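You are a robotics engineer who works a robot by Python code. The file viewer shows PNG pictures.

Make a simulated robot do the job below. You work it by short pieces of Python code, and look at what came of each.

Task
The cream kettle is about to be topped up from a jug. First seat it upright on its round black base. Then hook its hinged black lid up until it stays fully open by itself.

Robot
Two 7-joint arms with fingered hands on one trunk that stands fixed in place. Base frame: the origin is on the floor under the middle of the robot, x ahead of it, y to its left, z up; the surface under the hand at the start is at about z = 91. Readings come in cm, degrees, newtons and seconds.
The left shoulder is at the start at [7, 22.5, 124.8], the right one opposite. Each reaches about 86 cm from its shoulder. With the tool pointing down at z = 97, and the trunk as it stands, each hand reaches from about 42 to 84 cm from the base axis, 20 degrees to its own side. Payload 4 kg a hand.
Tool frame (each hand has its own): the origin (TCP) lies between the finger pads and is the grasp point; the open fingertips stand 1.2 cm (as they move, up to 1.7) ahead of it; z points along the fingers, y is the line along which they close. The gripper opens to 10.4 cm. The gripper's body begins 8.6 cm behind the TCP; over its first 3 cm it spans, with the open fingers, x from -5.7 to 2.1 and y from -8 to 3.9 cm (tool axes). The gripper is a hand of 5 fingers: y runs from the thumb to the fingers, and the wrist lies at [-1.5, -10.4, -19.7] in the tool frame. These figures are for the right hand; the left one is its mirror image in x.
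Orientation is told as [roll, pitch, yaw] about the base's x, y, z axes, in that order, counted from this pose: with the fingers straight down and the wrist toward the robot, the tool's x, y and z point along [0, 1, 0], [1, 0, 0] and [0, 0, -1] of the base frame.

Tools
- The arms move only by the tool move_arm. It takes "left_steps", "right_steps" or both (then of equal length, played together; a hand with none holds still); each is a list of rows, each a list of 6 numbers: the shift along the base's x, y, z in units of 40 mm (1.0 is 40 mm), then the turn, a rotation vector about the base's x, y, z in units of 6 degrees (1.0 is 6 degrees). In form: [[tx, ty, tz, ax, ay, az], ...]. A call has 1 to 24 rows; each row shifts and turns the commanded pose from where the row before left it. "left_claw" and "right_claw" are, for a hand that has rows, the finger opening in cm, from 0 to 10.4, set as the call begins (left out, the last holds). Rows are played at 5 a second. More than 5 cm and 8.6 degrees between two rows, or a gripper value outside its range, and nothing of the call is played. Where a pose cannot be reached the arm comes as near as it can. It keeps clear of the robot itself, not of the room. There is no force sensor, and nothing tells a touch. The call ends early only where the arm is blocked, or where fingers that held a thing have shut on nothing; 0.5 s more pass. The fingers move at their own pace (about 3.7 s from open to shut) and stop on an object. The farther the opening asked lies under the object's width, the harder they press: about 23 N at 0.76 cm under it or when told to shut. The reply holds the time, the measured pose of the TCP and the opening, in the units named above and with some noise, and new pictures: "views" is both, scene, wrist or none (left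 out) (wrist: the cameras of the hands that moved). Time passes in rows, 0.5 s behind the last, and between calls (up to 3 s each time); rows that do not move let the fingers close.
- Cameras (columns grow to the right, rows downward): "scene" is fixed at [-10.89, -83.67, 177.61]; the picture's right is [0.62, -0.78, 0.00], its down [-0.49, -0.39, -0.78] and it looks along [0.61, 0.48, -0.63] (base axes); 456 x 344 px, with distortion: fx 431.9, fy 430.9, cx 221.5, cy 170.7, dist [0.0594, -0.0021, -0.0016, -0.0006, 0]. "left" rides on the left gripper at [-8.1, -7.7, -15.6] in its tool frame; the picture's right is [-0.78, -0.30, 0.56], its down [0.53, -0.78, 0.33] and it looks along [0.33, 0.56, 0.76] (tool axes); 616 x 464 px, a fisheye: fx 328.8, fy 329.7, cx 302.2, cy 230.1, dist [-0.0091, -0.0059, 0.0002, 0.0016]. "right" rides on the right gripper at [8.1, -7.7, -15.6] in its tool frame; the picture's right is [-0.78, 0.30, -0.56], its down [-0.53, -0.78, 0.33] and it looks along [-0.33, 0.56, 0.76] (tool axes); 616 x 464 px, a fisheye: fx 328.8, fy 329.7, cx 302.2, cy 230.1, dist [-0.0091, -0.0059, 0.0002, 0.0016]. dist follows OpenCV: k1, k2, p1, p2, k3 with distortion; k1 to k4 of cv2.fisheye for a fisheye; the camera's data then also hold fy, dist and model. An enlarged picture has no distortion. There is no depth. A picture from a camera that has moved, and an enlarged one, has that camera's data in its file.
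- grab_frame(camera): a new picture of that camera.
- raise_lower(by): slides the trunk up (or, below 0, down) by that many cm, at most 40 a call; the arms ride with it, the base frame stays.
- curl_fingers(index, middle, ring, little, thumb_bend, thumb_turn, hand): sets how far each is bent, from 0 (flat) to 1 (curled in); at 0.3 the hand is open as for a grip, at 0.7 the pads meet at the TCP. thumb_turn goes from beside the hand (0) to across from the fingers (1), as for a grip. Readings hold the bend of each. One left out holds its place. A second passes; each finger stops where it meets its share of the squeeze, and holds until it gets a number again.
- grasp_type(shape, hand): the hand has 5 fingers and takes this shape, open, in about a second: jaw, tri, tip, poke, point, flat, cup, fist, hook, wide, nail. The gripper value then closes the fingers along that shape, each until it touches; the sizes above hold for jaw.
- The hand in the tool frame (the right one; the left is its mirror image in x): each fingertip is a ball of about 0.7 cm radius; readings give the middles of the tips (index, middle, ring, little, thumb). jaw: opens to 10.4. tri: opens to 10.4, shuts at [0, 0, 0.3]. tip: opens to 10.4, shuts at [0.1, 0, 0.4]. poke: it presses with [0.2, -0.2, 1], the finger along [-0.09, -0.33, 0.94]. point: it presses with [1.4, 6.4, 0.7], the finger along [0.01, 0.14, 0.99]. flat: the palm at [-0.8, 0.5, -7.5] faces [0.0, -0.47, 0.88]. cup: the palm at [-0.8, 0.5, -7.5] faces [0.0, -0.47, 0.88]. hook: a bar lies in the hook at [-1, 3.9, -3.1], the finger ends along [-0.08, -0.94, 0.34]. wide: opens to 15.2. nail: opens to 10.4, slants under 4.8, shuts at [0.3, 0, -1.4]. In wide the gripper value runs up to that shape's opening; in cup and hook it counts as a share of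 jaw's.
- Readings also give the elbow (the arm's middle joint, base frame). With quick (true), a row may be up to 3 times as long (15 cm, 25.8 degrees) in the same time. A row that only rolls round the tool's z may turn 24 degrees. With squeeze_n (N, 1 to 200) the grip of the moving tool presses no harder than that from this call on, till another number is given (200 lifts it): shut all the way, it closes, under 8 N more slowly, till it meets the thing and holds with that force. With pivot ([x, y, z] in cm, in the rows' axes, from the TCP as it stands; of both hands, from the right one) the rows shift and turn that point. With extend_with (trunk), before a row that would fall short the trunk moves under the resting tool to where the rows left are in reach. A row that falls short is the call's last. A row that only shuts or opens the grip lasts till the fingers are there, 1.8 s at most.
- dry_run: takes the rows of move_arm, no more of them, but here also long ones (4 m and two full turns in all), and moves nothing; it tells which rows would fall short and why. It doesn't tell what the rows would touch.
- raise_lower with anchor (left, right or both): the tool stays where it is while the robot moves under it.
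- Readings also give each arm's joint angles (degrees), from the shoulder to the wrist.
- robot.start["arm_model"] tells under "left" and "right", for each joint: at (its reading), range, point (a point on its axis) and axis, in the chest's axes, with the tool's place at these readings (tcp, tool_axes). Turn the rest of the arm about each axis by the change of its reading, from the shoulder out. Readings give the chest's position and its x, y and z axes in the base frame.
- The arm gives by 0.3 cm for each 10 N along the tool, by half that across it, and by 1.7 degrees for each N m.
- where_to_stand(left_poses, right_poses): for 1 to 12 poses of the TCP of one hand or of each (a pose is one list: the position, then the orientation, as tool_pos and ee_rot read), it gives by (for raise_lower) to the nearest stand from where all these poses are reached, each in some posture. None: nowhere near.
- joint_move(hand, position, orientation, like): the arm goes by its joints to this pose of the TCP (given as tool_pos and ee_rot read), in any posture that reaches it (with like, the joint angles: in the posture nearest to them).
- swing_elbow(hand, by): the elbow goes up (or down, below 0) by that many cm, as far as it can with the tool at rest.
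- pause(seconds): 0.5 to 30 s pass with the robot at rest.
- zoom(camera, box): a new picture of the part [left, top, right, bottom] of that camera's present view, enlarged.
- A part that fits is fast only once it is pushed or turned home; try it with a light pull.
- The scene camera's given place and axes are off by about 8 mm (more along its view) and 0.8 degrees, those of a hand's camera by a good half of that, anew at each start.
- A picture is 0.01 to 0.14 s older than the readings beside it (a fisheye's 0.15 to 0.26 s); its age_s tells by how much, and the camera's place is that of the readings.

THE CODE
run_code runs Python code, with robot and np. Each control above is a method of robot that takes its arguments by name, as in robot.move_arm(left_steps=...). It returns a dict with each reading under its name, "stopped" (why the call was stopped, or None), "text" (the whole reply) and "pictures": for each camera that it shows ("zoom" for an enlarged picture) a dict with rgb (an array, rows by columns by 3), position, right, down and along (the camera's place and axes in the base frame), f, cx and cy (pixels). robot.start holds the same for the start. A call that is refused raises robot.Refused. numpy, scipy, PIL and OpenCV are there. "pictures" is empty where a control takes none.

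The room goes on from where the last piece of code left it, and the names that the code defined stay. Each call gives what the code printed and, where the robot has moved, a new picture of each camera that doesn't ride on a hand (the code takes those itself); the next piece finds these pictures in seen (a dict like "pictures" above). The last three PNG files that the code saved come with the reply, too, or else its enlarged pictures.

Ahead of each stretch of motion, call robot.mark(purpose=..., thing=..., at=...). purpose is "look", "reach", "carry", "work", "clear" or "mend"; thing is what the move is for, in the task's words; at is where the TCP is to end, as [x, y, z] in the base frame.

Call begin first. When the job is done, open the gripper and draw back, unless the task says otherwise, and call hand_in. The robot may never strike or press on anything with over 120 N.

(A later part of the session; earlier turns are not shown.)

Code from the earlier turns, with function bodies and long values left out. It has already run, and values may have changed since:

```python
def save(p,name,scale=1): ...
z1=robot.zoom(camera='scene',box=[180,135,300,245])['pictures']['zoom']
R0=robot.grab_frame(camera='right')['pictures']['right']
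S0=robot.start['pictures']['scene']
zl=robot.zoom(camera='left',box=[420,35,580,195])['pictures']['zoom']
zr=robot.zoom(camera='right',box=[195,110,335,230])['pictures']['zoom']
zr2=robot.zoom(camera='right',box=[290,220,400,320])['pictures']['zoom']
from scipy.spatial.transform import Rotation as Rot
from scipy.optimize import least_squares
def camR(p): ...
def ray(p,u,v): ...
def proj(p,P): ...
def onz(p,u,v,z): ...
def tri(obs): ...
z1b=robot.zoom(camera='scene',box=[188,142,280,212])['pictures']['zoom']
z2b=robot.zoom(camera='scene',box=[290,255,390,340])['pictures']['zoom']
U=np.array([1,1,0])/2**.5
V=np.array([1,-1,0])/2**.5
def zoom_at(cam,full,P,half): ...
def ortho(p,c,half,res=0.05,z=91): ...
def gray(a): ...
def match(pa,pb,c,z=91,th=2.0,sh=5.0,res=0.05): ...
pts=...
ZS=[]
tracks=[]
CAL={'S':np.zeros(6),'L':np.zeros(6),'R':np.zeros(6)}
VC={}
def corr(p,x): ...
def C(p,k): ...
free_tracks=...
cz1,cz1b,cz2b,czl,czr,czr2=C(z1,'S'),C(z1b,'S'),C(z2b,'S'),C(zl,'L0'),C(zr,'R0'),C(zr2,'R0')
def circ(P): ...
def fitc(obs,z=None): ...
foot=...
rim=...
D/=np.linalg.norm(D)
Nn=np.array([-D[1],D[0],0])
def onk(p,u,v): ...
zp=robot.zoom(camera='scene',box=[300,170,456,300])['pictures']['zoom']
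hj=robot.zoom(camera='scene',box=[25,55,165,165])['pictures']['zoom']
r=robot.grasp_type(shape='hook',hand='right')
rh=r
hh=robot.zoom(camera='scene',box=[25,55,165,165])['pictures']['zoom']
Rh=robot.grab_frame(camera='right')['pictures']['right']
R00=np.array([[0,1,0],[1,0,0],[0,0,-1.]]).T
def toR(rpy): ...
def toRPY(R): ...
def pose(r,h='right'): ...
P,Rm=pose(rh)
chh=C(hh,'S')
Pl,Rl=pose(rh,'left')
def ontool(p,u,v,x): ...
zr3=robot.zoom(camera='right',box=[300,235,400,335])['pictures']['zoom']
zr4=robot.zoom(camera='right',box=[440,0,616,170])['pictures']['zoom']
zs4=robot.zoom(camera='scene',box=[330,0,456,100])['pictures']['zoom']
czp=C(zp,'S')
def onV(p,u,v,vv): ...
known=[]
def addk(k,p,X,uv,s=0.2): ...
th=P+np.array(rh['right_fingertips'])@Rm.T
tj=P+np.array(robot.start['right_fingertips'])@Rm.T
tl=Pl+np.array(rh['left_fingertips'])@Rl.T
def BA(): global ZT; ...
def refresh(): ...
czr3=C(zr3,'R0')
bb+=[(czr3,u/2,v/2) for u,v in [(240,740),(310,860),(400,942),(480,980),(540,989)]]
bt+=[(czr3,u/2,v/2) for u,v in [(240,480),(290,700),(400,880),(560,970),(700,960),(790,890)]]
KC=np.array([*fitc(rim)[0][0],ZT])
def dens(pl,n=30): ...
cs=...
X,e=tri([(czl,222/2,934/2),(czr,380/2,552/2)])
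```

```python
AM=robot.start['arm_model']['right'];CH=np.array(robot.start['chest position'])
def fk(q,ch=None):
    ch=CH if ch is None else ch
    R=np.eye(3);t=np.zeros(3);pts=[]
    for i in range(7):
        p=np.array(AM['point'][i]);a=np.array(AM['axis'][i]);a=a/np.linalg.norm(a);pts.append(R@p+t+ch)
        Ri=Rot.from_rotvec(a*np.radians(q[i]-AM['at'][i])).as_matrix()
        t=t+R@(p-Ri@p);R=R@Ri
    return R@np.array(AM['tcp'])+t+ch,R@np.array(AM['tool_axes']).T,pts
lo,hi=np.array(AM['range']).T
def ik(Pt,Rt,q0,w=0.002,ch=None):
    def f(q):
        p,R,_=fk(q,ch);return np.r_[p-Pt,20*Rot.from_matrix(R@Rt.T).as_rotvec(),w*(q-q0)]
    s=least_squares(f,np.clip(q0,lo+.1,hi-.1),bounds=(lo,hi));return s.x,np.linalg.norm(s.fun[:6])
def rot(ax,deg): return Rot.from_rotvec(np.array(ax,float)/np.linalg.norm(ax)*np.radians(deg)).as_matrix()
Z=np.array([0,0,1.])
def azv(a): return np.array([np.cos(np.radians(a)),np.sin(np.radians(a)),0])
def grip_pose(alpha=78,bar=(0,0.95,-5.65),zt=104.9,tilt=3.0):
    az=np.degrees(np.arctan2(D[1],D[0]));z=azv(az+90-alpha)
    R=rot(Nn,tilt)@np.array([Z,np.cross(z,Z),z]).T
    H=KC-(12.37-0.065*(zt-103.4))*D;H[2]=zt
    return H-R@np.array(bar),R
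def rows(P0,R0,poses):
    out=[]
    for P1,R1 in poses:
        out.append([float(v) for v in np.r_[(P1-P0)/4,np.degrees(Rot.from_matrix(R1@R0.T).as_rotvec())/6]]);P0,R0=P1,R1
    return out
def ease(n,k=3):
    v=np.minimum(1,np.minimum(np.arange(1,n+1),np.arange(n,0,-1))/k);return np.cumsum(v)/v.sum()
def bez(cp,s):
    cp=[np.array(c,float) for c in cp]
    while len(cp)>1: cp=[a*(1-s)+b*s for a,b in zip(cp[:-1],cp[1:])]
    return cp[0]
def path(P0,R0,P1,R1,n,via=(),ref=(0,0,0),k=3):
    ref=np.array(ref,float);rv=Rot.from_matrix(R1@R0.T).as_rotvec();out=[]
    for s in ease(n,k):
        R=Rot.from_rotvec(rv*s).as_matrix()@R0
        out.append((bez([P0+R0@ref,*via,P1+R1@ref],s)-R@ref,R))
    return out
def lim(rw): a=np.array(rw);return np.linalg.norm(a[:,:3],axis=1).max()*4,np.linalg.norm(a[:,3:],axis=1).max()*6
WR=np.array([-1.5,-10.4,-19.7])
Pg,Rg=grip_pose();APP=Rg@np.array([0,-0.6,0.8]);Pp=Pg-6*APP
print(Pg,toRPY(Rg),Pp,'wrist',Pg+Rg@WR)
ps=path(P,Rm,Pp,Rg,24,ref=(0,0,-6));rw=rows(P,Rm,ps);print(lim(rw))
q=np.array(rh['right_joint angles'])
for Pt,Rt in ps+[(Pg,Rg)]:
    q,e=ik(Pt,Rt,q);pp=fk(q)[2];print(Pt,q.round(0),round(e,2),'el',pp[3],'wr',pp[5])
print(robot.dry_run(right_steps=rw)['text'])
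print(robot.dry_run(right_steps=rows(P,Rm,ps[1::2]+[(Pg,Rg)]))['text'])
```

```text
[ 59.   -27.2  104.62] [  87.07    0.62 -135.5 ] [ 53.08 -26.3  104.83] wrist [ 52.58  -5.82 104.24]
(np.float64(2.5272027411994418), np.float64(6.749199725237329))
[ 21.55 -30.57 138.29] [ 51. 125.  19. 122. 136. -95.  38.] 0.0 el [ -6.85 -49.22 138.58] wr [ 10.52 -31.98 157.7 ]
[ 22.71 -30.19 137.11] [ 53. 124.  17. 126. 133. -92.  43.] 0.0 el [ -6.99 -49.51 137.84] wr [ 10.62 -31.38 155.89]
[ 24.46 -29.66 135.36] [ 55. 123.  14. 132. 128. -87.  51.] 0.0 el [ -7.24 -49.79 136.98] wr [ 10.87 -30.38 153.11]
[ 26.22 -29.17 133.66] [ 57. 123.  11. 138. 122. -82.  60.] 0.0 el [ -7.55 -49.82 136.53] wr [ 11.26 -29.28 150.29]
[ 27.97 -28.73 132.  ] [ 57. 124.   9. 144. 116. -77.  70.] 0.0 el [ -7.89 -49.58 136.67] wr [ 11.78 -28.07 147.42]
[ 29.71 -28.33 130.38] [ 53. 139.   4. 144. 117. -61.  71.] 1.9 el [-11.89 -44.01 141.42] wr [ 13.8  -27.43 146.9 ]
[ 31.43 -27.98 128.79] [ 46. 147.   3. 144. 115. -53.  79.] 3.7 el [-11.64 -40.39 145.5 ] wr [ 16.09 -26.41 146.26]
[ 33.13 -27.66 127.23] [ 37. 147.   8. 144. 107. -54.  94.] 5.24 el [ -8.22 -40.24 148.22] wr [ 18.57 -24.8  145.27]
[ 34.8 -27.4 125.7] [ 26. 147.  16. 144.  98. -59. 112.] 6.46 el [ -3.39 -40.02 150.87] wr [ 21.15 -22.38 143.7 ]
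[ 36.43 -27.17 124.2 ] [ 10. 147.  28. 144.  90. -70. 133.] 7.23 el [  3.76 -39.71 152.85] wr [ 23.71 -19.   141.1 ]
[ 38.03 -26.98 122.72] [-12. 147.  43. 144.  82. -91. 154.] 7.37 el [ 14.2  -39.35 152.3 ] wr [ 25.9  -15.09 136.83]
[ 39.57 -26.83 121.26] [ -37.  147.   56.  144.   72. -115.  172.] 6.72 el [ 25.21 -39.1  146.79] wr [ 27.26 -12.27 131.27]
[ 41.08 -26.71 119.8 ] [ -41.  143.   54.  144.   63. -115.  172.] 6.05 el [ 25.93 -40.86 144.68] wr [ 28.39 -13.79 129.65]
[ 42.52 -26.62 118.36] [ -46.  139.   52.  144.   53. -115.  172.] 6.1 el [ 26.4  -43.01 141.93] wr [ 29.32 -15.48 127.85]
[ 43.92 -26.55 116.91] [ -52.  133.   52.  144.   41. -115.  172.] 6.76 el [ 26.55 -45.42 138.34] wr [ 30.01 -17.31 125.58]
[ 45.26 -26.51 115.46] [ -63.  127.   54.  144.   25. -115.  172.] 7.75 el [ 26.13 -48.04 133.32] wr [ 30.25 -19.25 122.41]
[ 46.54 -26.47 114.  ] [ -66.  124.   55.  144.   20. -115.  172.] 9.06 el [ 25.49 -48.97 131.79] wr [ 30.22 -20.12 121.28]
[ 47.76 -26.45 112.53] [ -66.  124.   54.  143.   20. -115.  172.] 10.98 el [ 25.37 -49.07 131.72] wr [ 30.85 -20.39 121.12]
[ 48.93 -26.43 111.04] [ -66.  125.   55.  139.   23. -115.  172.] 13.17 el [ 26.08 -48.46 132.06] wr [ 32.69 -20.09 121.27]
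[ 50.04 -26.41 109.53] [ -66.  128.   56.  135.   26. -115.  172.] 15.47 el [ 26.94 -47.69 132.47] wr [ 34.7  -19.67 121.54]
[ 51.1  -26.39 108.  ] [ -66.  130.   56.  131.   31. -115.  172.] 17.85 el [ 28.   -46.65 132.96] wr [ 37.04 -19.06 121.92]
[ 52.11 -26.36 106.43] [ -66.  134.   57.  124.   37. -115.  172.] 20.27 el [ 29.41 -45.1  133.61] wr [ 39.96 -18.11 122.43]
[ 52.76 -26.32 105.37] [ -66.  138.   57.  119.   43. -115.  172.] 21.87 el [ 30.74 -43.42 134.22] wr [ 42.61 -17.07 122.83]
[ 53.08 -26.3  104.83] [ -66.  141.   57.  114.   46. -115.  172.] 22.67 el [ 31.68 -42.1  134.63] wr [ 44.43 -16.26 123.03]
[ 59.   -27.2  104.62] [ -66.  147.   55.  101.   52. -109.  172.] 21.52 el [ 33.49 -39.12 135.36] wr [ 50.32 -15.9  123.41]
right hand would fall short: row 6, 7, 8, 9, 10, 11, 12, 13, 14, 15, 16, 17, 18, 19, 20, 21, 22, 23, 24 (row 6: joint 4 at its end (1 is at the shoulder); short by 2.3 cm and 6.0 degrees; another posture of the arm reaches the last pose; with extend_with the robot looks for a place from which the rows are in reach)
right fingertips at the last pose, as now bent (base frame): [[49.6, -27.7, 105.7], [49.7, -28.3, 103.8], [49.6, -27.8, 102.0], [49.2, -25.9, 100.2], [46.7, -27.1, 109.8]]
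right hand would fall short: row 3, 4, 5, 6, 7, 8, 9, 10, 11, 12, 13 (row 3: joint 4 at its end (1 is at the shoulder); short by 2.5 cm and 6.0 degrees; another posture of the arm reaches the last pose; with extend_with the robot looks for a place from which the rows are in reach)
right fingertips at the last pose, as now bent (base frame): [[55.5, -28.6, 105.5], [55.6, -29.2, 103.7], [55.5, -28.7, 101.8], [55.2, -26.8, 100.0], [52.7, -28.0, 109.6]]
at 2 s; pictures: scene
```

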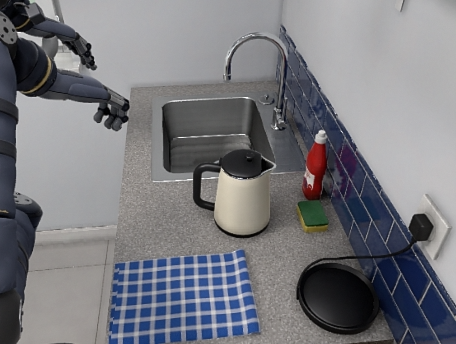

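```python
rng=np.random.default_rng(0)
def postures(Pt,Rt,n=40):
    out=[]
    for i in range(n):
        q,e=ik(Pt,Rt,rng.uniform(lo,hi),w=1e-4)
        if e<0.05: out.append(q)
    out.sort(key=lambda q:(np.sign(q[5]),q[1]))
    for q in out: print(q.round(0),'el',fk(q)[2][3])
postures(Pg,Rg)
ps=path(P,Rm,Pp,Rg,24,via=[(32,-36,152),(42,-26,118)],ref=WR);rw=rows(P,Rm,ps);print(lim(rw))
q=np.array(rh['right_joint angles'])
for Pt,Rt in ps+[(Pg,Rg)]:
    q,e=ik(Pt,Rt,q);pp=fk(q)[2];print(Pt,q.round(0),round(e,2),'el',pp[3],'wr',pp[5])
print(robot.dry_run(right_steps=rw)['text'])
print(robot.dry_run(right_steps=rows(P,Rm,ps[1::2]+[(Pg,Rg)]))['text'])
```

```text
[  27.  -23.   -0.   76. -108.  -89.  165.] el [22.32 -9.61 98.53]
[  28.  -11.  -16.   76.  -92. -102.  162.] el [ 24.01 -15.73  97.32]
[  32.   -2.  -29.   76.  -80. -112.  163.] el [ 25.95 -20.36  97.83]
[  34.    0.  -33.   76.  -76. -115.  164.] el [ 26.6  -21.66  98.24]
[  34.    0.  -33.   76.  -76. -115.  164.] el [ 26.6  -21.66  98.24]
[  34.    0.  -33.   76.  -76. -115.  164.] el [ 26.6  -21.66  98.24]
[  34.    0.  -33.   76.  -76. -115.  164.] el [ 26.6  -21.66  98.24]
[  34.    0.  -33.   76.  -76. -115.  164.] el [ 26.6  -21.66  98.24]
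[ 29. -11. -17.  76.  88. 102. -18.] el [ 24.08 -15.92  97.31]
[ 29. -10. -17.  76.  89. 103. -18.] el [ 24.13 -16.07  97.31]
[ 34.   0. -33.  76. 104. 115. -16.] el [ 26.6  -21.67  98.24]
[ 34.   0. -33.  76. 104. 115. -16.] el [ 26.6  -21.67  98.24]
[ 34.   0. -33.  76. 104. 115. -16.] el [ 26.6  -21.67  98.24]
(np.float64(4.293708552021451), np.float64(6.749199725237329))
[ 22.48 -31.   138.87] [ 48. 125.  19. 121. 135. -95.  37.] 0.0 el [ -6.46 -49.1  139.17] wr [ 11.46 -32.42 158.28]
[ 25.44 -31.49 138.75] [ 47. 125.  17. 121. 130. -90.  40.] 0.0 el [ -5.85 -49.2  139.55] wr [ 13.35 -32.68 157.53]
[ 29.65 -32.2  138.4 ] [ 43. 125.  15. 123. 123. -83.  45.] 0.0 el [ -4.94 -49.28 140.14] wr [ 16.06 -32.93 156.15]
[ 33.61 -32.91 137.86] [ 40. 125.  13. 124. 115. -76.  52.] 0.0 el [ -4.03 -49.27 140.83] wr [ 18.65 -33.02 154.49]
[ 37.29 -33.59 137.14] [ 36. 126.  11. 126. 107. -69.  60.] 0.0 el [ -3.05 -49.15 141.65] wr [ 21.1  -32.93 152.57]
[ 40.67 -34.24 136.26] [ 32. 126.   9. 127.  98. -63.  70.] 0.0 el [ -1.86 -48.96 142.58] wr [ 23.42 -32.69 150.41]
[ 43.75 -34.85 135.21] [ 27. 127.   9. 129.  87. -60.  83.] 0.0 el [ -0.27 -48.82 143.48] wr [ 25.62 -32.28 148.05]
[ 46.52 -35.41 134.01] [ 20. 127.   9. 130.  75. -59.  97.] 0.0 el [  1.83 -48.85 144.12] wr [ 27.7  -31.71 145.51]
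[ 48.97 -35.9  132.67] [ 13. 126.  11. 131.  64. -61. 111.] 0.0 el [  4.37 -48.94 144.5 ] wr [ 29.66 -30.98 142.83]
[ 51.1  -36.31 131.19] [  5. 126.  13. 132.  53. -65. 124.] 0.0 el [  7.2  -48.84 144.79] wr [ 31.51 -30.09 140.01]
[ 52.9  -36.62 129.58] [ -4. 127.  16. 132.  45. -70. 137.] 0.0 el [ 10.29 -48.39 145.1 ] wr [ 33.24 -29.05 137.1 ]
[ 54.39 -36.81 127.86] [-13. 130.  19. 132.  38. -76. 149.] 0.0 el [ 13.62 -47.54 145.33] wr [ 34.87 -27.85 134.12]
[ 55.56 -36.87 126.03] [-22. 133.  21. 131.  35. -83. 160.] 0.0 el [ 17.17 -46.35 145.28] wr [ 36.4 -26.5 131.1]
[ 56.42 -36.77 124.11] [-31. 136.  24. 129.  33. -90. 171.] 0.0 el [ 20.81 -44.91 144.76] wr [ 37.82 -24.99 128.06]
[ 56.99 -36.51 122.1 ] [ -45.  132.   37.  127.   27. -103.  172.] 0.0 el [ 24.31 -46.39 139.65] wr [ 39.15 -23.34 125.04]
[ 57.28 -36.05 120.01] [ -63.  129.   52.  124.   20. -113.  172.] 0.0 el [ 27.16 -47.02 133.92] wr [ 40.38 -21.54 122.05]
[ 57.3  -35.39 117.87] [ -66.  130.   55.  123.   20. -115.  172.] 2.46 el [ 27.86 -46.81 132.84] wr [ 40.96 -21.06 121.43]
[ 57.08 -34.51 115.68] [ -66.  131.   55.  122.   23. -115.  172.] 5.62 el [ 28.12 -46.54 132.96] wr [ 41.24 -20.83 121.48]
[ 56.63 -33.4  113.47] [ -66.  131.   55.  122.   26. -115.  172.] 8.87 el [ 28.39 -46.26 133.09] wr [ 41.41 -20.5  121.6 ]
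[ 55.98 -32.03 111.26] [ -66.  132.   55.  121.   29. -115.  172.] 12.21 el [ 28.71 -45.91 133.24] wr [ 41.55 -20.05 121.78]
[ 55.15 -30.4  109.07] [ -66.  133.   56.  121.   33. -115.  172.] 15.63 el [ 29.18 -45.38 133.47] wr [ 41.8  -19.38 122.06]
[ 54.18 -28.49 106.91] [ -66.  136.   56.  119.   38. -115.  172.] 19.12 el [ 29.97 -44.43 133.85] wr [ 42.42 -18.34 122.47]
[ 53.45 -27.07 105.51] [ -66.  138.   57.  117.   43. -115.  172.] 21.48 el [ 30.91 -43.2  134.28] wr [ 43.44 -17.18 122.83]
[ 53.08 -26.3  104.83] [ -66.  141.   57.  114.   46. -115.  172.] 22.67 el [ 31.68 -42.1  134.63] wr [ 44.43 -16.26 123.03]
[ 59.   -27.2  104.62] [ -66.  147.   55.  101.   52. -109.  172.] 21.52 el [ 33.49 -39.12 135.36] wr [ 50.32 -15.9  123.41]
right hand would fall short: row 17, 18, 19, 20, 21, 22, 23, 24 (row 17: joint 1, 6, 7 at its end (1 is at the shoulder); short by 1.6 cm and 5.0 degrees; another posture of the arm reaches the last pose; with extend_with the robot looks for a place from which the rows are in reach)
right fingertips at the last pose, as now bent (base frame): [[49.6, -27.6, 105.7], [49.7, -28.3, 103.9], [49.6, -27.8, 102.0], [49.2, -25.9, 100.2], [46.7, -27.1, 109.8]]
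right hand would fall short: row 9, 10, 11, 12, 13 (row 9: joint 1, 6, 7 at its end (1 is at the shoulder); short by 3.9 cm and 12.0 degrees; another posture of the arm reaches the last pose; with extend_with the robot looks for a place from which the rows are in reach)
right fingertips at the last pose, as now bent (base frame): [[55.5, -28.5, 105.5], [55.6, -29.2, 103.7], [55.6, -28.7, 101.8], [55.2, -26.8, 100.0], [52.7, -28.0, 109.6]]
at 2 s; pictures: scene
```

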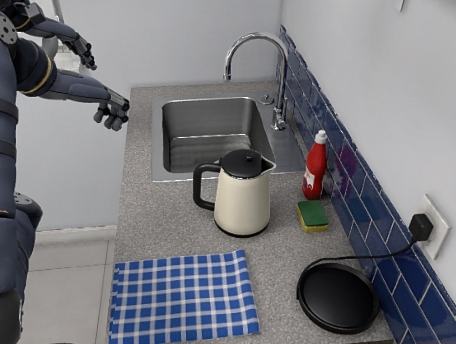

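```python
ch10=CH+[0,0,10]
Pg,Rg=grip_pose(alpha=76);APP=Rg@np.array([0,-0.6,0.8]);Pp=Pg-11*APP+[0,0,2]
q0=np.array(rh['right_joint angles'])
for like in ([29,-11,-17,76,88,102,-18],[28,-11,-16,76,-92,-102,162]):
    qg,e=ik(Pg,Rg,np.array(like,float),ch=ch10);print('grip',qg.round(0),e,fk(qg,ch10)[2][3])
    q1,e=ik(Pp,Rg,qg,ch=ch10);print('pre',q1.round(0),e)
    for s in np.linspace(0,1,11):
        p,R,pp=fk(q0+(q1-q0)*s,ch10);a=P+[0,0,10];d=(Pp-a)/np.linalg.norm(Pp-a)
        print(p,'dev %.1f'%np.linalg.norm(np.cross(p-a,d)),'el',pp[3],'wr',pp[5])
```

```text
grip [ 26. -10. -16.  62.  91.  99.  -0.] 0.0005459978124097928 [ 22.69 -15.98 106.48]
pre [  7.  -9. -23.  91.  85. 103. -12.] 0.0006851132835818331
[ 20.93 -30.86 148.94] dev 0.1 el [ -6.79 -49.06 148.94] wr [ 10.44 -32.33 168.64]
[ 30.22 -29.15 151.2 ] dev 9.1 el [ -0.81 -52.94 145.15] wr [ 16.76 -38.58 166.37]
[ 38.6  -28.63 153.79] dev 17.5 el [  4.98 -55.1  140.02] wr [ 23.84 -43.43 161.77]
[ 46.31 -30.03 155.25] dev 24.7 el [ 10.1  -55.41 133.88] wr [ 30.96 -46.3  155.01]
[ 53.3  -33.04 154.15] dev 30.2 el [ 14.17 -53.86 127.15] wr [ 37.37 -46.78 146.56]
[ 59.04 -36.54 149.72] dev 33.3 el [ 16.96 -50.52 120.36] wr [ 42.43 -44.68 137.15]
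[ 62.73 -39.17 142.13] dev 33.3 el [ 18.34 -45.6  114.05] wr [ 45.71 -40.03 127.65]
[ 63.63 -39.78 132.42] dev 29.6 el [ 18.36 -39.36 108.74] wr [ 46.99 -33.12 119.04]
[ 61.34 -37.72 122.22] dev 22.4 el [ 17.2  -32.17 104.89] wr [ 46.38 -24.44 112.21]
[ 55.99 -32.92 113.26] dev 12.2 el [ 15.18 -24.44 102.84] wr [ 44.22 -14.66 107.91]
[ 48.2  -25.78 106.99] dev 0.0 el [ 12.67 -16.6  102.78] wr [ 41.05  -4.58 106.62]
grip [ 23. -11. -14.  68. -90. -97. 172.] 1.7213559110664995 [ 21.46 -15.65 105.9 ]
pre [   6.  -10.  -21.   91.  -97. -102.  169.] 0.0004929438420170667
[ 20.93 -30.86 148.94] dev 0.1 el [ -6.79 -49.06 148.94] wr [ 10.44 -32.33 168.64]
[ 29.69 -37.92 148.14] dev 10.3 el [ -0.75 -52.97 145.11] wr [ 16.75 -38.59 166.37]
[ 38.28 -44.52 144.71] dev 19.3 el [  5.08 -55.13 139.91] wr [ 23.84 -43.46 161.75]
[ 45.78 -50.07 138.65] dev 26.3 el [ 10.23 -55.39 133.68] wr [ 30.96 -46.34 154.97]
[ 51.43 -53.88 130.59] dev 30.5 el [ 14.3  -53.76 126.88] wr [ 37.36 -46.83 146.5 ]
[ 54.79 -55.36 121.75] dev 31.6 el [ 17.04 -50.32 120.02] wr [ 42.42 -44.73 137.05]
[ 55.95 -54.18 113.54] dev 29.9 el [ 18.35 -45.26 113.69] wr [ 45.67 -40.07 127.53]
[ 55.37 -50.29 107.27] dev 25.5 el [ 18.27 -38.9  108.41] wr [ 46.94 -33.14 118.9 ]
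[ 53.65 -43.9  103.84] dev 18.8 el [ 17.02 -31.58 104.64] wr [ 46.32 -24.45 112.09]
[ 51.21 -35.49 103.71] dev 10.1 el [ 14.91 -23.74 102.73] wr [ 44.17 -14.66 107.84]
[ 48.2  -25.78 106.99] dev 0.0 el [ 12.35 -15.83 102.87] wr [ 41.06  -4.58 106.63]
at 2 s; pictures: none, as the robot has not moved
```

```python
def follow(ps,q,ch=None,show=False,P0=None,R0=None):
    qs=[]
    for Pt,Rt in ps:
        for it in range(6):
            p,R,pp=fk(q,ch);J=np.zeros((6,7));Ra=np.eye(3)
            for i in range(7):
                a0=np.array(AM['axis'][i]);a=Ra@a0;J[:3,i]=np.cross(a,p-pp[i]);J[3:,i]=20*a
                Ra=Ra@rot(a0,q[i]-AM['at'][i])
            e=np.r_[Pt-p,20*Rot.from_matrix(Rt@R.T).as_rotvec()]
            if np.linalg.norm(e)<0.02: break
            q=np.clip(q+np.degrees(J.T@np.linalg.solve(J@J.T+0.1*np.eye(6),e))*(0.6 if it==0 else 1),lo,hi)
        qs.append(q)
        if show: print(Pt,q.round(0),round(np.linalg.norm(e),2),'el',pp[3],'wr',pp[5])
    return qs
def jpath(q0,q1,dq,n,Pend,Rend,ch=None):
    ss=np.linspace(0,1,120);F=[fk(q0+(q1-q0)*s+4*s*(1-s)*np.array(dq),ch)[:2] for s in ss]
    d=np.r_[0,np.cumsum([max(np.linalg.norm(b[0]-a[0])/5,np.degrees(Rot.from_matrix(b[1]@a[1].T).magnitude())/8.6) for a,b in zip(F[:-1],F[1:])])]
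    out=[fk(q0+(q1-q0)*s+4*s*(1-s)*np.array(dq),ch)[:2] for s in np.interp(ease(n,2)*d[-1],d,ss)]
    out[-1]=(Pend,Rend);return out
Pp=Pg-8*APP+[0,0,0.5]
Rp=rot(Z,12)@Rg;bar=np.array([0,0.95,-5.65]);Pp=Pp+Rg@bar-Rp@bar
q1,e=ik(Pp,Rp,np.array([15,-3,-25,95,95,98,-18.]));print(q1,e,Pp)
for dq in ([0,0,0,25,0,0,0],[0,-10,-10,25,0,0,0]):
    ps=jpath(q0,q1,dq,24,Pp,Rp);rw=rows(P,Rm,ps);print(dq,lim(rw))
    follow(ps+path(Pp,Rp,Pg,Rg,3),q0,show=True)
    print(robot.dry_run(right_steps=rw)['text'])
```

```text
[ 11.97  -2.72 -28.38 104.78  92.4   98.83 -27.64] 0.00025202496051032226 [ 51.74 -25.06 105.39]
[0, 0, 0, 25, 0, 0, 0] (np.float64(5.616033620830136), np.float64(10.70403810104488))
[ 22.97 -30.01 137.88] [ 48. 122.  19. 122. 136. -93.  35.] 0.0 el [ -5.15 -50.28 138.07] wr [ 12.11 -32.95 157.22]
[ 26.49 -27.83 136.06] [ 46. 114.  18. 126. 133. -84.  32.] 0.0 el [ -1.93 -52.31 136.06] wr [ 15.13 -33.89 154.35]
[ 29.28 -25.19 134.73] [ 43. 108.  17. 129. 130. -75.  30.] 0.0 el [  1.13 -53.8  133.77] wr [ 17.76 -34.47 151.51]
[ 31.41 -22.34 134.  ] [ 40. 101.  16. 132. 128. -66.  27.] 0.0 el [  3.92 -54.79 131.3 ] wr [ 20.05 -34.77 148.73]
[ 32.98 -19.51 133.91] [ 37.  95.  15. 134. 125. -57.  24.] 0.0 el [  6.26 -55.32 128.86] wr [ 22.08 -34.83 146.03]
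[ 34.12 -16.96 134.47] [ 35.  91.  13. 135. 125. -46.  20.] 0.0 el [  7.96 -55.5  126.75] wr [ 23.89 -34.71 143.44]
[ 34.99 -14.88 135.59] [ 33.  88.   9. 137. 125. -35.  14.] 0.01 el [  9.09 -55.51 125.11] wr [ 25.53 -34.43 140.95]
[ 35.74 -13.45 137.16] [ 36.  83.   2. 138. 125. -26.  10.] 0.0 el [ 10.94 -55.26 122.62] wr [ 27.04 -34.01 138.55]
[ 36.55 -12.78 138.97] [ 35.  76.  -0. 138. 122. -18.   8.] 0.0 el [ 13.11 -54.54 119.36] wr [ 28.46 -33.46 136.24]
[ 37.53 -12.93 140.79] [ 33.  69.  -2. 138. 120. -10.   5.] 0.0 el [ 14.95 -53.4  116.13] wr [ 29.81 -32.79 134.  ]
[ 38.78 -13.84 142.39] [ 31.  63.  -4. 138. 117.  -2.   3.] 0.0 el [ 16.44 -51.9  113.  ] wr [ 31.11 -31.99 131.8 ]
[ 40.33 -15.43 143.51] [ 30.  57.  -6. 137. 115.   6.   1.] 0.0 el [ 17.61 -50.1  110.03] wr [ 32.38 -31.07 129.63]
[ 42.18 -17.54 143.96] [ 28.  51.  -7. 136. 113.  14.  -2.] 0.0 el [ 18.48 -48.   107.18] wr [ 33.61 -29.99 127.47]
[ 44.26 -19.96 143.57] [ 26.  45.  -9. 134. 110.  22.  -5.] 0.0 el [ 19.08 -45.57 104.45] wr [ 34.79 -28.76 125.31]
[ 46.46 -22.49 142.27] [ 24.  39. -10. 133. 108.  29.  -8.] 0.0 el [ 19.4  -42.82 101.87] wr [ 35.93 -27.35 123.14]
[ 48.66 -24.9  140.03] [ 22.  32. -11. 131. 106.  36. -10.] 0.0 el [ 19.44 -39.83  99.55] wr [ 37.   -25.75 120.96]
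[ 50.7  -27.   136.89] [ 20.  26. -13. 128. 103.  43. -13.] 0.0 el [ 19.2  -36.65  97.54] wr [ 37.98 -23.93 118.76]
[ 52.45 -28.62 132.97] [ 19.  20. -14. 125. 100.  50. -15.] 0.0 el [ 18.71 -33.35  95.86] wr [ 38.85 -21.88 116.54]
[ 53.76 -29.63 128.42] [ 17.  14. -15. 122.  98.  56. -17.] 0.0 el [ 18.01 -29.97  94.55] wr [ 39.58 -19.58 114.33]
[ 54.51 -29.94 123.41] [ 15.   8. -16. 119.  95.  63. -20.] 0.0 el [ 17.12 -26.55  93.6 ] wr [ 40.14 -17.02 112.14]
[ 54.63 -29.5  118.16] [ 13.   2. -17. 115.  92.  70. -22.] 0.0 el [ 16.07 -23.11  93.03] wr [ 40.51 -14.19 110.  ]
[ 54.03 -28.29 112.88] [ 11.  -4. -18. 111.  89.  77. -24.] 0.0 el [ 14.91 -19.7   92.83] wr [ 40.65 -11.06 107.92]
[ 52.69 -26.32 107.79] [  9. -10. -19. 107.  86.  84. -26.] 0.0 el [ 13.65 -16.33  93.02] wr [ 40.52  -7.64 105.96]
[ 51.74 -25.06 105.39] [  8. -13. -20. 105.  84.  87. -27.] 0.0 el [ 12.99 -14.67  93.26] wr [ 40.34  -5.82 105.03]
[ 53.58 -25.55 105.2 ] [ 12. -14. -18.  99.  84.  89. -25.] 0.01 el [ 15.38 -14.21  93.93] wr [ 43.2   -5.74 104.85]
[ 57.27 -26.54 104.82] [ 21. -15. -13.  86.  83.  93. -21.] 0.0 el [ 20.23 -13.62  95.87] wr [ 49.03  -5.75 104.45]
[ 59.12 -27.03 104.63] [ 26. -15. -11.  78.  82.  95. -18.] 0.0 el [ 22.71 -13.5   97.18] wr [ 51.97  -5.84 104.26]
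every row is in reach
right fingertips at the last pose, as now bent (base frame): [[48.7, -27.2, 106.3], [48.9, -27.8, 104.4], [48.7, -27.3, 102.5], [47.9, -25.6, 100.7], [45.8, -27.4, 110.4]]
[0, -10, -10, 25, 0, 0, 0] (np.float64(4.907275447722542), np.float64(10.897439666558295))
[ 23.04 -30.2  137.63] [ 48. 121.  18. 122. 136. -93.  35.] 0.0 el [ -4.91 -50.49 137.84] wr [ 12.48 -33.41 157.09]
[ 26.69 -28.2  135.21] [ 46. 113.  16. 126. 133. -85.  32.] 0.0 el [ -1.19 -52.8  135.29] wr [ 16.24 -34.94 153.8 ]
[ 29.58 -25.5  133.23] [ 44. 104.  13. 129. 130. -77.  30.] 0.0 el [  2.38 -54.37 132.41] wr [ 19.53 -35.73 150.39]
[ 31.76 -22.39 131.85] [ 41.  97.  11. 131. 128. -68.  28.] 0.0 el [  5.58 -55.23 129.37] wr [ 22.37 -35.92 146.99]
[ 33.32 -19.15 131.19] [ 37.  91.   9. 133. 127. -58.  24.] 0.0 el [  7.91 -55.5  126.77] wr [ 24.77 -35.63 143.67]
[ 34.41 -16.07 131.25] [ 39.  89.  -0. 135. 129. -45.  17.] 0.02 el [  8.76 -55.51 125.71] wr [ 26.77 -34.97 140.49]
[ 35.2  -13.39 132.01] [ 40.  82.  -6. 136. 127. -37.  14.] 0.01 el [ 11.47 -55.18 122.48] wr [ 28.46 -33.98 137.54]
[ 35.89 -11.32 133.32] [ 38.  75.  -8. 137. 125. -28.  11.] 0.0 el [ 13.87 -54.33 119.07] wr [ 29.85 -32.81 134.77]
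[ 36.66 -10.01 134.99] [ 36.  68. -10. 138. 122. -20.   9.] 0.0 el [ 15.96 -52.97 115.61] wr [ 31.03 -31.48 132.22]
[ 37.67  -9.51 136.77] [ 34.  61. -12. 138. 120. -12.   6.] 0.0 el [ 17.64 -51.18 112.26] wr [ 32.05 -30.03 129.87]
[ 39.    -9.82 138.4 ] [ 32.  54. -13. 138. 117.  -3.   4.] 0.0 el [ 18.89 -49.07 109.15] wr [ 32.94 -28.5  127.7 ]
[ 40.7  -10.84 139.6 ] [ 30.  48. -15. 137. 115.   5.   2.] 0.0 el [ 19.75 -46.78 106.35] wr [ 33.76 -26.91 125.68]
[ 42.72 -12.42 140.17] [ 28.  42. -17. 136. 112.  13.  -1.] 0.0 el [ 20.27 -44.31 103.81] wr [ 34.53 -25.27 123.79]
[ 44.97 -14.39 139.93] [ 26.  36. -18. 135. 110.  21.  -4.] 0.0 el [ 20.49 -41.59 101.44] wr [ 35.26 -23.59 122.01]
[ 47.31 -16.55 138.82] [ 24.  30. -19. 133. 108.  29.  -7.] 0.0 el [ 20.41 -38.65  99.28] wr [ 35.98 -21.88 120.29]
[ 49.58 -18.72 136.82] [ 22.  25. -20. 131. 106.  36. -10.] 0.0 el [ 20.05 -35.58  97.4 ] wr [ 36.68 -20.13 118.61]
[ 51.62 -20.75 134.  ] [ 20.  19. -20. 128. 103.  43. -13.] 0.0 el [ 19.45 -32.48  95.86] wr [ 37.36 -18.34 116.94]
[ 53.29 -22.52 130.46] [ 18.  13. -21. 125. 100.  50. -15.] 0.0 el [ 18.66 -29.41  94.66] wr [ 38.01 -16.51 115.27]
[ 54.44 -23.93 126.35] [ 16.   8. -21. 122.  97.  57. -18.] 0.0 el [ 17.74 -26.42  93.79] wr [ 38.61 -14.65 113.56]
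[ 55.01 -24.95 121.85] [ 14.   3. -21. 119.  95.  64. -20.] 0.0 el [ 16.72 -23.53  93.23] wr [ 39.17 -12.76 111.8 ]
[ 54.91 -25.52 117.11] [ 12.  -2. -21. 115.  92.  70. -22.] 0.0 el [ 15.65 -20.78  92.95] wr [ 39.64 -10.82 109.98]
[ 54.14 -25.66 112.32] [ 10.  -6. -21. 111.  89.  77. -24.] 0.0 el [ 14.55 -18.17  92.92] wr [ 40.02  -8.85 108.07]
[ 52.7  -25.37 107.64] [  8. -11. -20. 107.  86.  84. -26.] 0.0 el [ 13.47 -15.71  93.11] wr [ 40.27  -6.84 106.07]
[ 51.74 -25.06 105.39] [  7. -13. -20. 105.  84.  87. -27.] 0.0 el [ 12.94 -14.54  93.28] wr [ 40.34  -5.82 105.03]
[ 53.58 -25.55 105.2 ] [ 12. -14. -17.  99.  83.  89. -25.] 0.01 el [ 15.34 -14.09  93.95] wr [ 43.2   -5.74 104.85]
[ 57.27 -26.54 104.82] [ 21. -15. -13.  86.  82.  93. -21.] 0.0 el [ 20.2  -13.52  95.88] wr [ 49.03  -5.75 104.45]
[ 59.12 -27.03 104.63] [ 26. -15. -11.  78.  82.  95. -18.] 0.0 el [ 22.69 -13.4   97.2 ] wr [ 51.97  -5.84 104.26]
every row is in reach
right fingertips at the last pose, as now bent (base frame): [[48.6, -27.2, 106.2], [48.9, -27.8, 104.4], [48.7, -27.3, 102.5], [47.9, -25.6, 100.7], [45.7, -27.4, 110.3]]
at 2 s; pictures: scene
```

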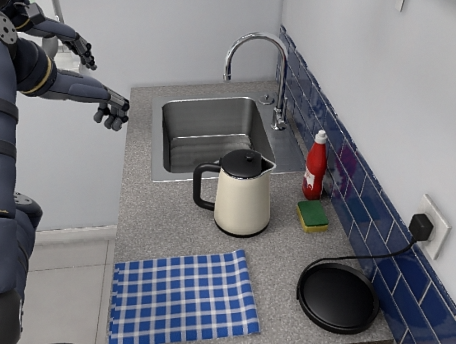

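```python
import time,math
AX=np.array(AM['axis']);AX/=np.linalg.norm(AX,axis=1)[:,None];PT=np.array(AM['point']);AT=np.array(AM['at'])
KX=np.array([[[0,-a[2],a[1]],[a[2],0,-a[0]],[-a[1],a[0],0]] for a in AX]);KX2=KX@KX;TA=np.array(AM['tool_axes']).T;TC=np.array(AM['tcp']);I3=np.eye(3)
def fkj(q,ch):
    d=np.radians(q-AT);Rs=I3+np.sin(d)[:,None,None]*KX+(1-np.cos(d))[:,None,None]*KX2
    R=I3;t=ch.copy();pp=np.zeros((7,3));aa=np.zeros((7,3))
    for i in range(7):
        pp[i]=R@PT[i]+t;aa[i]=R@AX[i];R=R@Rs[i];t=pp[i]-R@PT[i]
    p=R@TC+t
    return p,R@TA,pp,np.r_[np.cross(aa,p-pp).T,20*aa.T]
def follow(ps,q,ch,show=False):
    out=[]
    for Pt,Rt in ps:
        for it in range(3):
            p,R,pp,J=fkj(q,ch);M=Rt@R.T
            e=np.r_[Pt-p,10*(M[2,1]-M[1,2]),10*(M[0,2]-M[2,0]),10*(M[1,0]-M[0,1])]
            q=np.clip(q+np.degrees(J.T@np.linalg.solve(J@J.T+0.1*np.eye(6),e))*(0.6 if it==0 else 1),lo,hi)
        out.append((q,pp,np.linalg.norm(e)))
        if show: print(Pt,toRPY(Rt).round(0),q.round(0),round(np.linalg.norm(e),2),'el',pp[3],'wr',pp[5])
    return out
ch12=CH+[0,0,12]
qa=follow([(P-[0,0,dz],Rm) for dz in np.linspace(1,12,12)],q0,CH)[-1][0];print('anchored',qa.round(0))
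rvT=Rot.from_matrix(Rp@Rm.T).as_rotvec()
def mk(x,n=24):
    cp=[P,P+(Pp-P)/3+x[0:3]*10,P+2*(Pp-P)/3+x[3:6]*10,Pp];cr=[np.zeros(3),rvT/3+x[6:9]*.5,2*rvT/3+x[9:12]*.5,rvT]
    s=ease(n,2)[:,None];B=np.c_[(1-s)**3,3*s*(1-s)**2,3*s*s*(1-s),s**3]
    return list(zip(B@np.array(cp),Rot.from_rotvec(B@np.array(cr)).as_matrix()@Rm))
LH=np.array([[31,-4,147],[43,-4,147],[37,-4,155],[29,-12,162]])
def cost(x):
    ps=mk(x);o=follow(ps,qa,ch12);Q=np.array([qa]+[a[0] for a in o]);X=np.array([P]+[a[0] for a in ps])
    c=np.linalg.norm(np.diff(X,axis=0),axis=1).sum()+0.01*(np.diff(Q,axis=0)**2).sum()+3*sum(a[2] for a in o)+3*(x[6:]**2).sum()
    c+=0.3*np.abs(Q[-1]-[10,-4,-25,90,92,98,-12]).sum()+np.maximum(0,6-np.minimum(Q-lo,hi-Q)).sum()
    for (p,R),a in zip(ps,o):
        H=p+np.array([[0,0,0],[5,5,-4],[8,-8,-15],[-5,3,-3],[-1.5,-10,-20]])@R.T
        c+=5*max(0,14-np.linalg.norm(H[:,None]-LH,axis=2).min())
        for h in H[[1,3]]: c+=5*max(0,min(120-h[2],14.5-np.linalg.norm((h-KC)[:2])))
    return c
from scipy.optimize import minimize
# start from the joint-space path
q1b,_=ik(Pp,Rp,np.array([10,-4,-25,90,92,98,-12.]),ch=ch12)
pj=jpath(qa,q1b,[0,0,0,15,0,0,0],24,Pp,Rp,ch12)
x0=least_squares(lambda x:np.concatenate([np.r_[a[0]-b[0],20*Rot.from_matrix(a[1]@b[1].T).as_rotvec()] for a,b in zip(mk(x),pj)]),np.zeros(12)).x
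t0=time.time();best=cost(x0);print(best,x0);sg=0.3
while time.time()-t0<25:
    x=x0+sg*rng.normal(size=12)*(rng.random(12)<0.4)*rng.choice([1,.3]);c=cost(x)
    if c<best: best,x0=c,x
print(best,x0);ps=mk(x0);print(lim(rows(P,Rm,ps)));_=follow(ps+path(Pp,Rp,Pg,Rg,3),qa,ch12,True)
```

```text
anchored [ 79. 110.  -7. 143. 128. -98.  47.]
2107.2411125488056 [-0.84  4.51  2.3   3.58 -1.12  5.73  0.62  0.62  5.12  5.16 -1.92  1.87]
272.1712549825927 [ 1.2   1.99  1.86  3.54 -2.91  5.31  0.96  1.06  3.21  2.4  -1.19  2.27]
(np.float64(8.493108771237145), np.float64(11.033643005905702))
[ 22.44 -29.44 139.4 ] [ 3. -0.  4.] [ 74. 107.  -5. 142. 128. -96.  47.] 0.02 el [ -1.44 -54.2  141.17] wr [ 12.09 -32.63 158.96]
[ 25.46 -27.34 140.52] [ 9. -2. 10.] [ 67. 100.  -2. 138. 126. -91.  46.] 0.06 el [  2.35 -55.   140.87] wr [ 15.35 -33.74 159.41]
[ 28.55 -25.91 141.75] [14. -5. 15.] [ 59.  95.   1. 134. 123. -86.  43.] 0.07 el [  5.58 -55.41 139.84] wr [ 18.61 -35.19 159.5 ]
[ 31.69 -25.09 143.03] [20. -9. 18.] [ 52.  93.   2. 130. 122. -79.  38.] 0.09 el [  7.75 -55.51 138.67] wr [ 21.74 -36.9  159.23]
[ 34.83 -24.79 144.31] [ 25. -14.  20.] [ 51.  91.  -0. 126. 122. -72.  34.] 0.1 el [  8.23 -55.52 138.31] wr [ 24.7  -38.73 158.6 ]
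[ 37.95 -24.94 145.55] [ 30. -19.  20.] [ 50.  89.  -4. 122. 122. -66.  29.] 0.13 el [  8.59 -55.51 138.01] wr [ 27.45 -40.58 157.66]
[ 41.   -25.48 146.68] [ 35. -24.  18.] [ 46.  89.  -5. 119. 125. -57.  23.] 0.04 el [  8.66 -55.51 137.89] wr [ 29.93 -42.36 156.32]
[ 43.96 -26.33 147.66] [ 41. -29.  15.] [ 43.  89.  -7. 115. 128. -48.  17.] 0.04 el [  8.79 -55.51 137.7 ] wr [ 32.1  -43.95 154.67]
[ 46.79 -27.41 148.43] [ 47. -34.   9.] [ 39.  89.  -8. 113. 133. -40.  12.] 0.05 el [  8.98 -55.51 137.41] wr [ 33.98 -45.25 152.74]
[ 49.45 -28.66 148.96] [ 55. -38.   2.] [ 36.  88.  -9. 111. 138. -31.   6.] 0.06 el [  9.25 -55.5  136.96] wr [ 35.57 -46.16 150.55]
[ 51.91 -30.01 149.17] [ 63. -41.  -7.] [ 32.  87.  -9. 110. 143. -23.  -1.] 0.07 el [  9.65 -55.46 136.14] wr [ 36.89 -46.59 148.15]
[ 54.14 -31.37 149.04] [ 72. -42. -17.] [ 27.  84.  -7. 110. 147. -14.  -5.] 0.03 el [ 10.4  -55.31 134.36] wr [ 37.99 -46.47 145.57]
[ 56.1  -32.68 148.49] [ 80. -42. -28.] [ 24.  80.  -6. 110. 147.  -6.  -8.] 0.04 el [ 11.23 -54.95 132.03] wr [ 38.86 -45.76 142.86]
[ 57.76 -33.86 147.49] [ 88. -41. -39.] [ 22.  75.  -6. 111. 145.   4.  -9.] 0.04 el [ 11.98 -54.4  129.63] wr [ 39.52 -44.48 140.04]
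[ 59.07 -34.85 145.98] [ 95. -38. -50.] [ 21.  71.  -8. 113. 144.  14. -11.] 0.05 el [ 12.73 -53.61 127.17] wr [ 40.02 -42.59 137.13]
[ 60.02 -35.57 143.91] [100. -34. -59.] [ 20.  65. -10. 115. 142.  25. -13.] 0.06 el [ 13.59 -52.42 124.37] wr [ 40.37 -40.09 134.15]
[ 60.56 -35.95 141.23] [103. -29. -68.] [ 19.  59. -13. 116. 139.  36. -16.] 0.06 el [ 14.52 -50.56 121.02] wr [ 40.61 -37.02 131.08]
[ 60.65 -35.91 137.88] [104. -24. -77.] [ 18.  51. -15. 117. 134.  46. -19.] 0.08 el [ 15.36 -47.84 117.29] wr [ 40.74 -33.41 127.89]
[ 60.27 -35.38 133.83] [104. -19. -85.] [ 17.  42. -18. 117. 127.  56. -21.] 0.11 el [ 15.88 -44.24 113.54] wr [ 40.78 -29.28 124.53]
[ 59.38 -34.3  129.01] [103. -14. -92.] [ 15.  33. -21. 116. 119.  66. -21.] 0.15 el [ 15.91 -39.92 110.16] wr [ 40.74 -24.69 120.94]
[ 57.94 -32.59 123.37] [ 100.   -9. -100.] [ 13.  24. -25. 112. 110.  76. -20.] 0.19 el [ 15.44 -35.1  107.43] wr [ 40.64 -19.67 117.02]
[ 55.93 -30.17 116.87] [  96.   -4. -108.] [ 11.  15. -28. 105. 103.  85. -17.] 0.24 el [ 14.61 -29.9  105.5 ] wr [ 40.48 -14.28 112.67]
[ 53.29 -26.97 109.46] [  90.   -1. -117.] [  9.   5. -30.  94.  98.  95. -10.] 0.28 el [ 13.72 -24.38 104.49] wr [ 40.26  -8.59 107.77]
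[ 51.74 -25.06 105.39] [  87.    1. -122.] [  9.   0. -31.  87.  96.  99.  -6.] 0.08 el [ 13.51 -21.51 104.41] wr [ 40.29  -5.78 105.04]
[ 53.58 -25.55 105.2 ] [  87.    1. -125.] [ 13.  -2. -29.  81.  97. 100.  -4.] 0.02 el [ 15.87 -20.51 105.03] wr [ 43.19  -5.73 104.85]
[ 57.27 -26.54 104.82] [  87.    1. -131.] [ 22.  -5. -25.  67.  98. 102.   1.] 0.11 el [ 20.79 -18.62 107.03] wr [ 48.93  -5.72 104.54]
[ 59.12 -27.03 104.63] [  87.    1. -134.] [ 27.  -7. -23.  58.  98. 103.   4.] 0.04 el [ 23.56 -17.71 108.63] wr [ 51.93  -5.83 104.29]
at 2 s; pictures: none, as the robot has not moved
```

```python
P=pose(rh)[0]+[0,0,12];qa=q0.copy()
pj=jpath(qa,q1b,[0,0,0,15,0,0,0],24,Pp,Rp,ch12)
x0=least_squares(lambda x:np.concatenate([np.r_[a[0]-b[0],20*Rot.from_matrix(a[1]@b[1].T).as_rotvec()] for a,b in zip(mk(x),pj)]),np.zeros(12)).x
t0=time.time();best=cost(x0);print(best,x0);sg=0.4
while time.time()-t0<45:
    x=x0*rng.choice([1,1,.97])+sg*rng.normal(size=12)*(rng.random(12)<0.4)*rng.choice([1,.3]);c=cost(x)
    if c<best: best,x0=c,x
print(best,x0);ps=mk(x0);print(lim(rows(P,Rm,ps)));_=follow(ps+path(Pp,Rp,Pg,Rg,3),qa,ch12,True)
print(robot.dry_run(right_steps=rows(P,Rm,ps))['text'])
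```

```text
445.1858150290256 [ 1.05  2.43  2.22  3.61 -2.27  3.47  0.91  0.16  3.9   3.84 -1.87  1.5 ]
208.88073742637852 [ 3.71 -0.44  0.82  1.37 -0.86  4.92  1.22  0.08  2.61  1.31 -1.66  2.59]
(np.float64(7.524339525004046), np.float64(11.092748599750278))
[ 23.97 -30.92 150.48] [ 3. -2.  3.] [ 48. 121.  18. 120. 134. -92.  35.] 0.02 el [ -4.87 -50.35 150.18] wr [ 12.97 -34.05 169.69]
[ 29.49 -31.24 149.91] [ 9. -7.  7.] [ 44. 114.  15. 119. 129. -84.  32.] 0.07 el [ -1.35 -52.43 148.19] wr [ 17.54 -37.4  167.74]
[ 34.36 -31.55 149.62] [ 15. -12.  10.] [ 40. 108.  13. 117. 125. -77.  29.] 0.07 el [  1.7  -53.84 145.98] wr [ 21.58 -40.38 165.68]
[ 38.64 -31.84 149.55] [ 20. -18.  12.] [ 36. 102.  12. 114. 122. -69.  25.] 0.08 el [  4.17 -54.71 143.81] wr [ 25.1  -42.91 163.49]
[ 42.35 -32.1  149.64] [ 25. -24.  12.] [ 32.  98.  11. 111. 121. -62.  21.] 0.09 el [  6.   -55.16 141.94] wr [ 28.11 -44.94 161.2 ]
[ 45.54 -32.34 149.83] [ 29. -30.  11.] [ 27.  95.  12. 109. 123. -53.  16.] 0.1 el [  7.17 -55.36 140.55] wr [ 30.64 -46.45 158.83]
[ 48.22 -32.54 150.06] [ 35. -36.   9.] [ 23.  93.  12. 108. 125. -44.  11.] 0.11 el [  7.86 -55.45 139.59] wr [ 32.72 -47.42 156.4 ]
[ 50.45 -32.69 150.26] [ 40. -41.   4.] [ 19.  92.  11. 107. 129. -35.   5.] 0.13 el [  8.3  -55.49 138.83] wr [ 34.37 -47.87 153.91]
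[ 52.25 -32.8  150.39] [ 47. -46.  -2.] [ 16.  91.  10. 108. 135. -25.  -1.] 0.16 el [  8.6  -55.51 138.12] wr [ 35.61 -47.79 151.37]
[ 53.65 -32.86 150.37] [ 55. -50. -10.] [ 15.  90.   7. 109. 144. -15. -11.] 0.22 el [  8.83 -55.52 137.35] wr [ 36.48 -47.19 148.8 ]
[ 54.7  -32.85 150.14] [ 64. -53. -20.] [ 19.  86.   1. 111. 146.  -7. -16.] 0.1 el [  9.45 -55.46 135.67] wr [ 37.08 -46.   146.23]
[ 55.43 -32.77 149.65] [ 74. -54. -31.] [ 17.  82.   1. 114. 145.   2. -17.] 0.1 el [ 10.21 -55.2  133.08] wr [ 37.37 -44.42 143.61]
[ 55.86 -32.62 148.84] [ 84. -53. -43.] [ 16.  78.  -0. 118. 143.  11. -19.] 0.05 el [ 10.78 -54.78 130.68] wr [ 37.38 -42.42 140.92]
[ 56.05 -32.4  147.64] [ 92. -51. -54.] [ 16.  73.  -3. 121. 141.  21. -22.] 0.04 el [ 11.45 -54.12 128.21] wr [ 37.22 -39.96 138.18]
[ 56.01 -32.08 145.99] [ 98. -48. -64.] [ 16.  68.  -7. 124. 139.  31. -25.] 0.05 el [ 12.29 -53.03 125.24] wr [ 36.95 -37.09 135.39]
[ 55.79 -31.67 143.84] [103. -44. -73.] [ 16.  61. -11. 127. 136.  41. -29.] 0.06 el [ 13.24 -51.21 121.62] wr [ 36.6  -33.87 132.52]
[ 55.42 -31.17 141.12] [105. -39. -80.] [ 15.  53. -15. 129. 130.  50. -32.] 0.07 el [ 14.05 -48.48 117.6 ] wr [ 36.27 -30.34 129.53]
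[ 54.93 -30.56 137.77] [106. -33. -87.] [ 13.  44. -19. 129. 122.  58. -34.] 0.09 el [ 14.44 -44.89 113.64] wr [ 36.02 -26.56 126.42]
[ 54.36 -29.84 133.73] [105. -27. -93.] [ 12.  35. -23. 127. 113.  65. -34.] 0.12 el [ 14.28 -40.72 110.19] wr [ 35.94 -22.61 123.14]
[ 53.75 -29.   128.94] [103. -21. -99.] [ 10.  26. -27. 123. 104.  73. -32.] 0.15 el [ 13.69 -36.28 107.5 ] wr [ 36.13 -18.58 119.67]
[ 53.13 -28.04 123.34] [ 100.  -15. -105.] [  8.  18. -30. 116.  97.  80. -28.] 0.17 el [ 12.96 -31.78 105.64] wr [ 36.68 -14.58 115.95]
[ 52.52 -26.95 116.86] [  96.   -9. -111.] [  7.  10. -31. 107.  93.  88. -21.] 0.18 el [ 12.44 -27.28 104.54] wr [ 37.68 -10.75 111.91]
[ 51.98 -25.73 109.46] [  90.   -2. -118.] [  7.   2. -30.  95.  93.  95. -12.] 0.2 el [ 12.51 -22.8  104.21] wr [ 39.21  -7.25 107.45]
[ 51.74 -25.06 105.39] [  87.    1. -122.] [  8.  -2. -28.  87.  94.  97.  -6.] 0.06 el [ 13.02 -20.62 104.35] wr [ 40.3   -5.78 105.03]
[ 53.58 -25.55 105.2 ] [  87.    1. -125.] [ 12.  -3. -27.  81.  95.  98.  -4.] 0.02 el [ 15.44 -19.69 104.97] wr [ 43.19  -5.73 104.85]
[ 57.27 -26.54 104.82] [  87.    1. -131.] [ 21.  -7. -23.  67.  95. 101.   0.] 0.11 el [ 20.49 -17.96 106.99] wr [ 48.93  -5.72 104.54]
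[ 59.12 -27.03 104.63] [  87.    1. -134.] [ 27.  -8. -21.  58.  96. 102.   4.] 0.04 el [ 23.33 -17.15 108.59] wr [ 51.94  -5.83 104.29]
every row is in reach
right fingertips at the last pose, as now bent (base frame): [[48.7, -27.2, 94.3], [48.9, -27.8, 92.4], [48.7, -27.3, 90.6], [47.9, -25.6, 88.8], [45.8, -27.4, 98.4]]
at 2 s; pictures: scene
```

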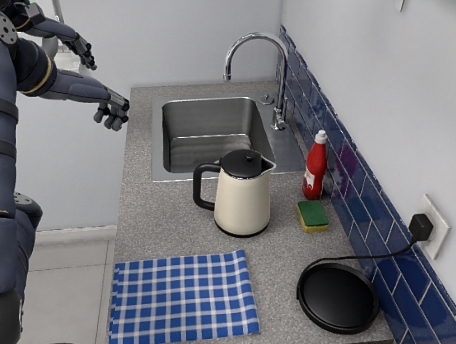

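```python
def resample(fn,s0,s1,cm=4.0,deg=7.8,k=2):
    ss=np.linspace(s0,s1,150);F=[fn(s) for s in ss]
    d=np.r_[0,np.cumsum([max(np.linalg.norm(b[0]-a[0])/cm,np.degrees(Rot.from_matrix(b[1]@a[1].T).magnitude())/deg) for a,b in zip(F[:-1],F[1:])])]
    n=int(np.ceil(d[-1]))+k-1
    return [fn(s) for s in np.interp(ease(n,k)*d[-1],d,ss)]
def go(ps,**kw):
    global r,CMD
    rw=rows(*CMD,ps);r=robot.move_arm(right_steps=rw,**kw);CMD=ps[-1]
    p,R=pose(r);print('stopped',r['stopped'],'t',r['t'],'rows',len(rw),'pos',p,r['right_ee_rot'],'err',p-CMD[0],np.degrees(Rot.from_matrix(R@CMD[1].T).as_rotvec()))
    print(' q',r['right_joint angles'],'el',r['right_elbow'],'w',r['right_gripper_width'],r['right_bend'],'chest',r['chest position']);print(' tips',r['right_fingertips'])
    return r
def addview(nm,cam):
    full=robot.grab_frame(camera=cam)['pictures'][cam];s=''
    for c,zs,tr in zip(pts,ZS,tracks):
        X=np.array([c[0],c[1],91.]);u,v=proj(full,X)[0]
        if not(10<u<606 and 10<v<454) or (X-full['position'])@full['along']<5: continue
        zz=zoom_at(cam,full,X,int(np.clip(330*7/np.linalg.norm(X-full['position']),45,110)))
        m,d=match(zs,zz,c);s+=f' {m:.2f}'
        if m>0.6: tr[nm]=(zz,proj(zz,X+[d[0],d[1],0])[0])
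    print(nm,s);return full
robot.mark(purpose='reach',thing='kettle handle',at=[float(v) for v in Pg])
r=robot.raise_lower(by=12);print(r['stopped'],r['chest position'],r['right_tool_pos'],r['left_tool_pos'])
CMD=pose(r);P,Rm=CMD;x=x0;rvT=Rot.from_matrix(Rp@Rm.T).as_rotvec()
cp=[P,P+(Pp-P)/3+x[0:3]*10,P+2*(Pp-P)/3+x[3:6]*10,Pp];cr=[np.zeros(3),rvT/3+x[6:9]*.5,2*rvT/3+x[9:12]*.5,rvT];Rst=Rm.copy()
reach=lambda s:(bez(cp,s),Rot.from_rotvec(bez(cr,s)).as_matrix()@Rst)
ps=resample(reach,0,0.78);print(len(ps),lim(rows(*CMD,ps)))
d=robot.dry_run(right_steps=rows(*CMD,ps))['text'];print(d)
if d.startswith('every'):
    go(ps)
    L1=addview('L1','left');R1=addview('R1','right');save(L1,'a.png',1.5);save(R1,'b.png',1.5)
```

```text
None [0.11, -0.01, 136.63] [21.03, -30.88, 150.81] [37.25, -3.88, 146.92]
20 (np.float64(3.811014428590337), np.float64(7.42840685268657))
every row is in reach
right fingertips at the last pose, as now bent (base frame): [[53.0, -32.9, 138.2], [54.0, -34.1, 137.0], [54.1, -34.6, 135.0], [53.1, -34.7, 132.8], [49.4, -32.6, 141.7]]
stopped None t 8.1 rows 20 pos [ 54.74 -30.16 136.11] [105.5, -30.5, -89.6] err [0.04 0.12 0.05] [ 0.14  0.01 -0.27]
 q [18.8, 48.4, -30.2, 128.7, 119.9, 70.7, -29.8] el [16.23, -46.68, 115.83] w 3.98 [0.59, 0.53, 0.58, 0.67, 0.77, 0.14] chest [0.07, 0.03, 136.63]
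 tips [[0.81, 3.3, -1.59], [-0.97, 3.65, -1.07], [-2.94, 3.14, -1.4], [-4.55, 2.1, -3.02], [5.01, 4.83, -4.17]]
L1  0.92 0.97 0.98 0.97 0.97 0.96 0.78 0.97 0.17 0.22 0.23 0.29 0.98 0.96
R1  0.26 0.22
at 8 s; pictures: scene, a.png, b.png
```

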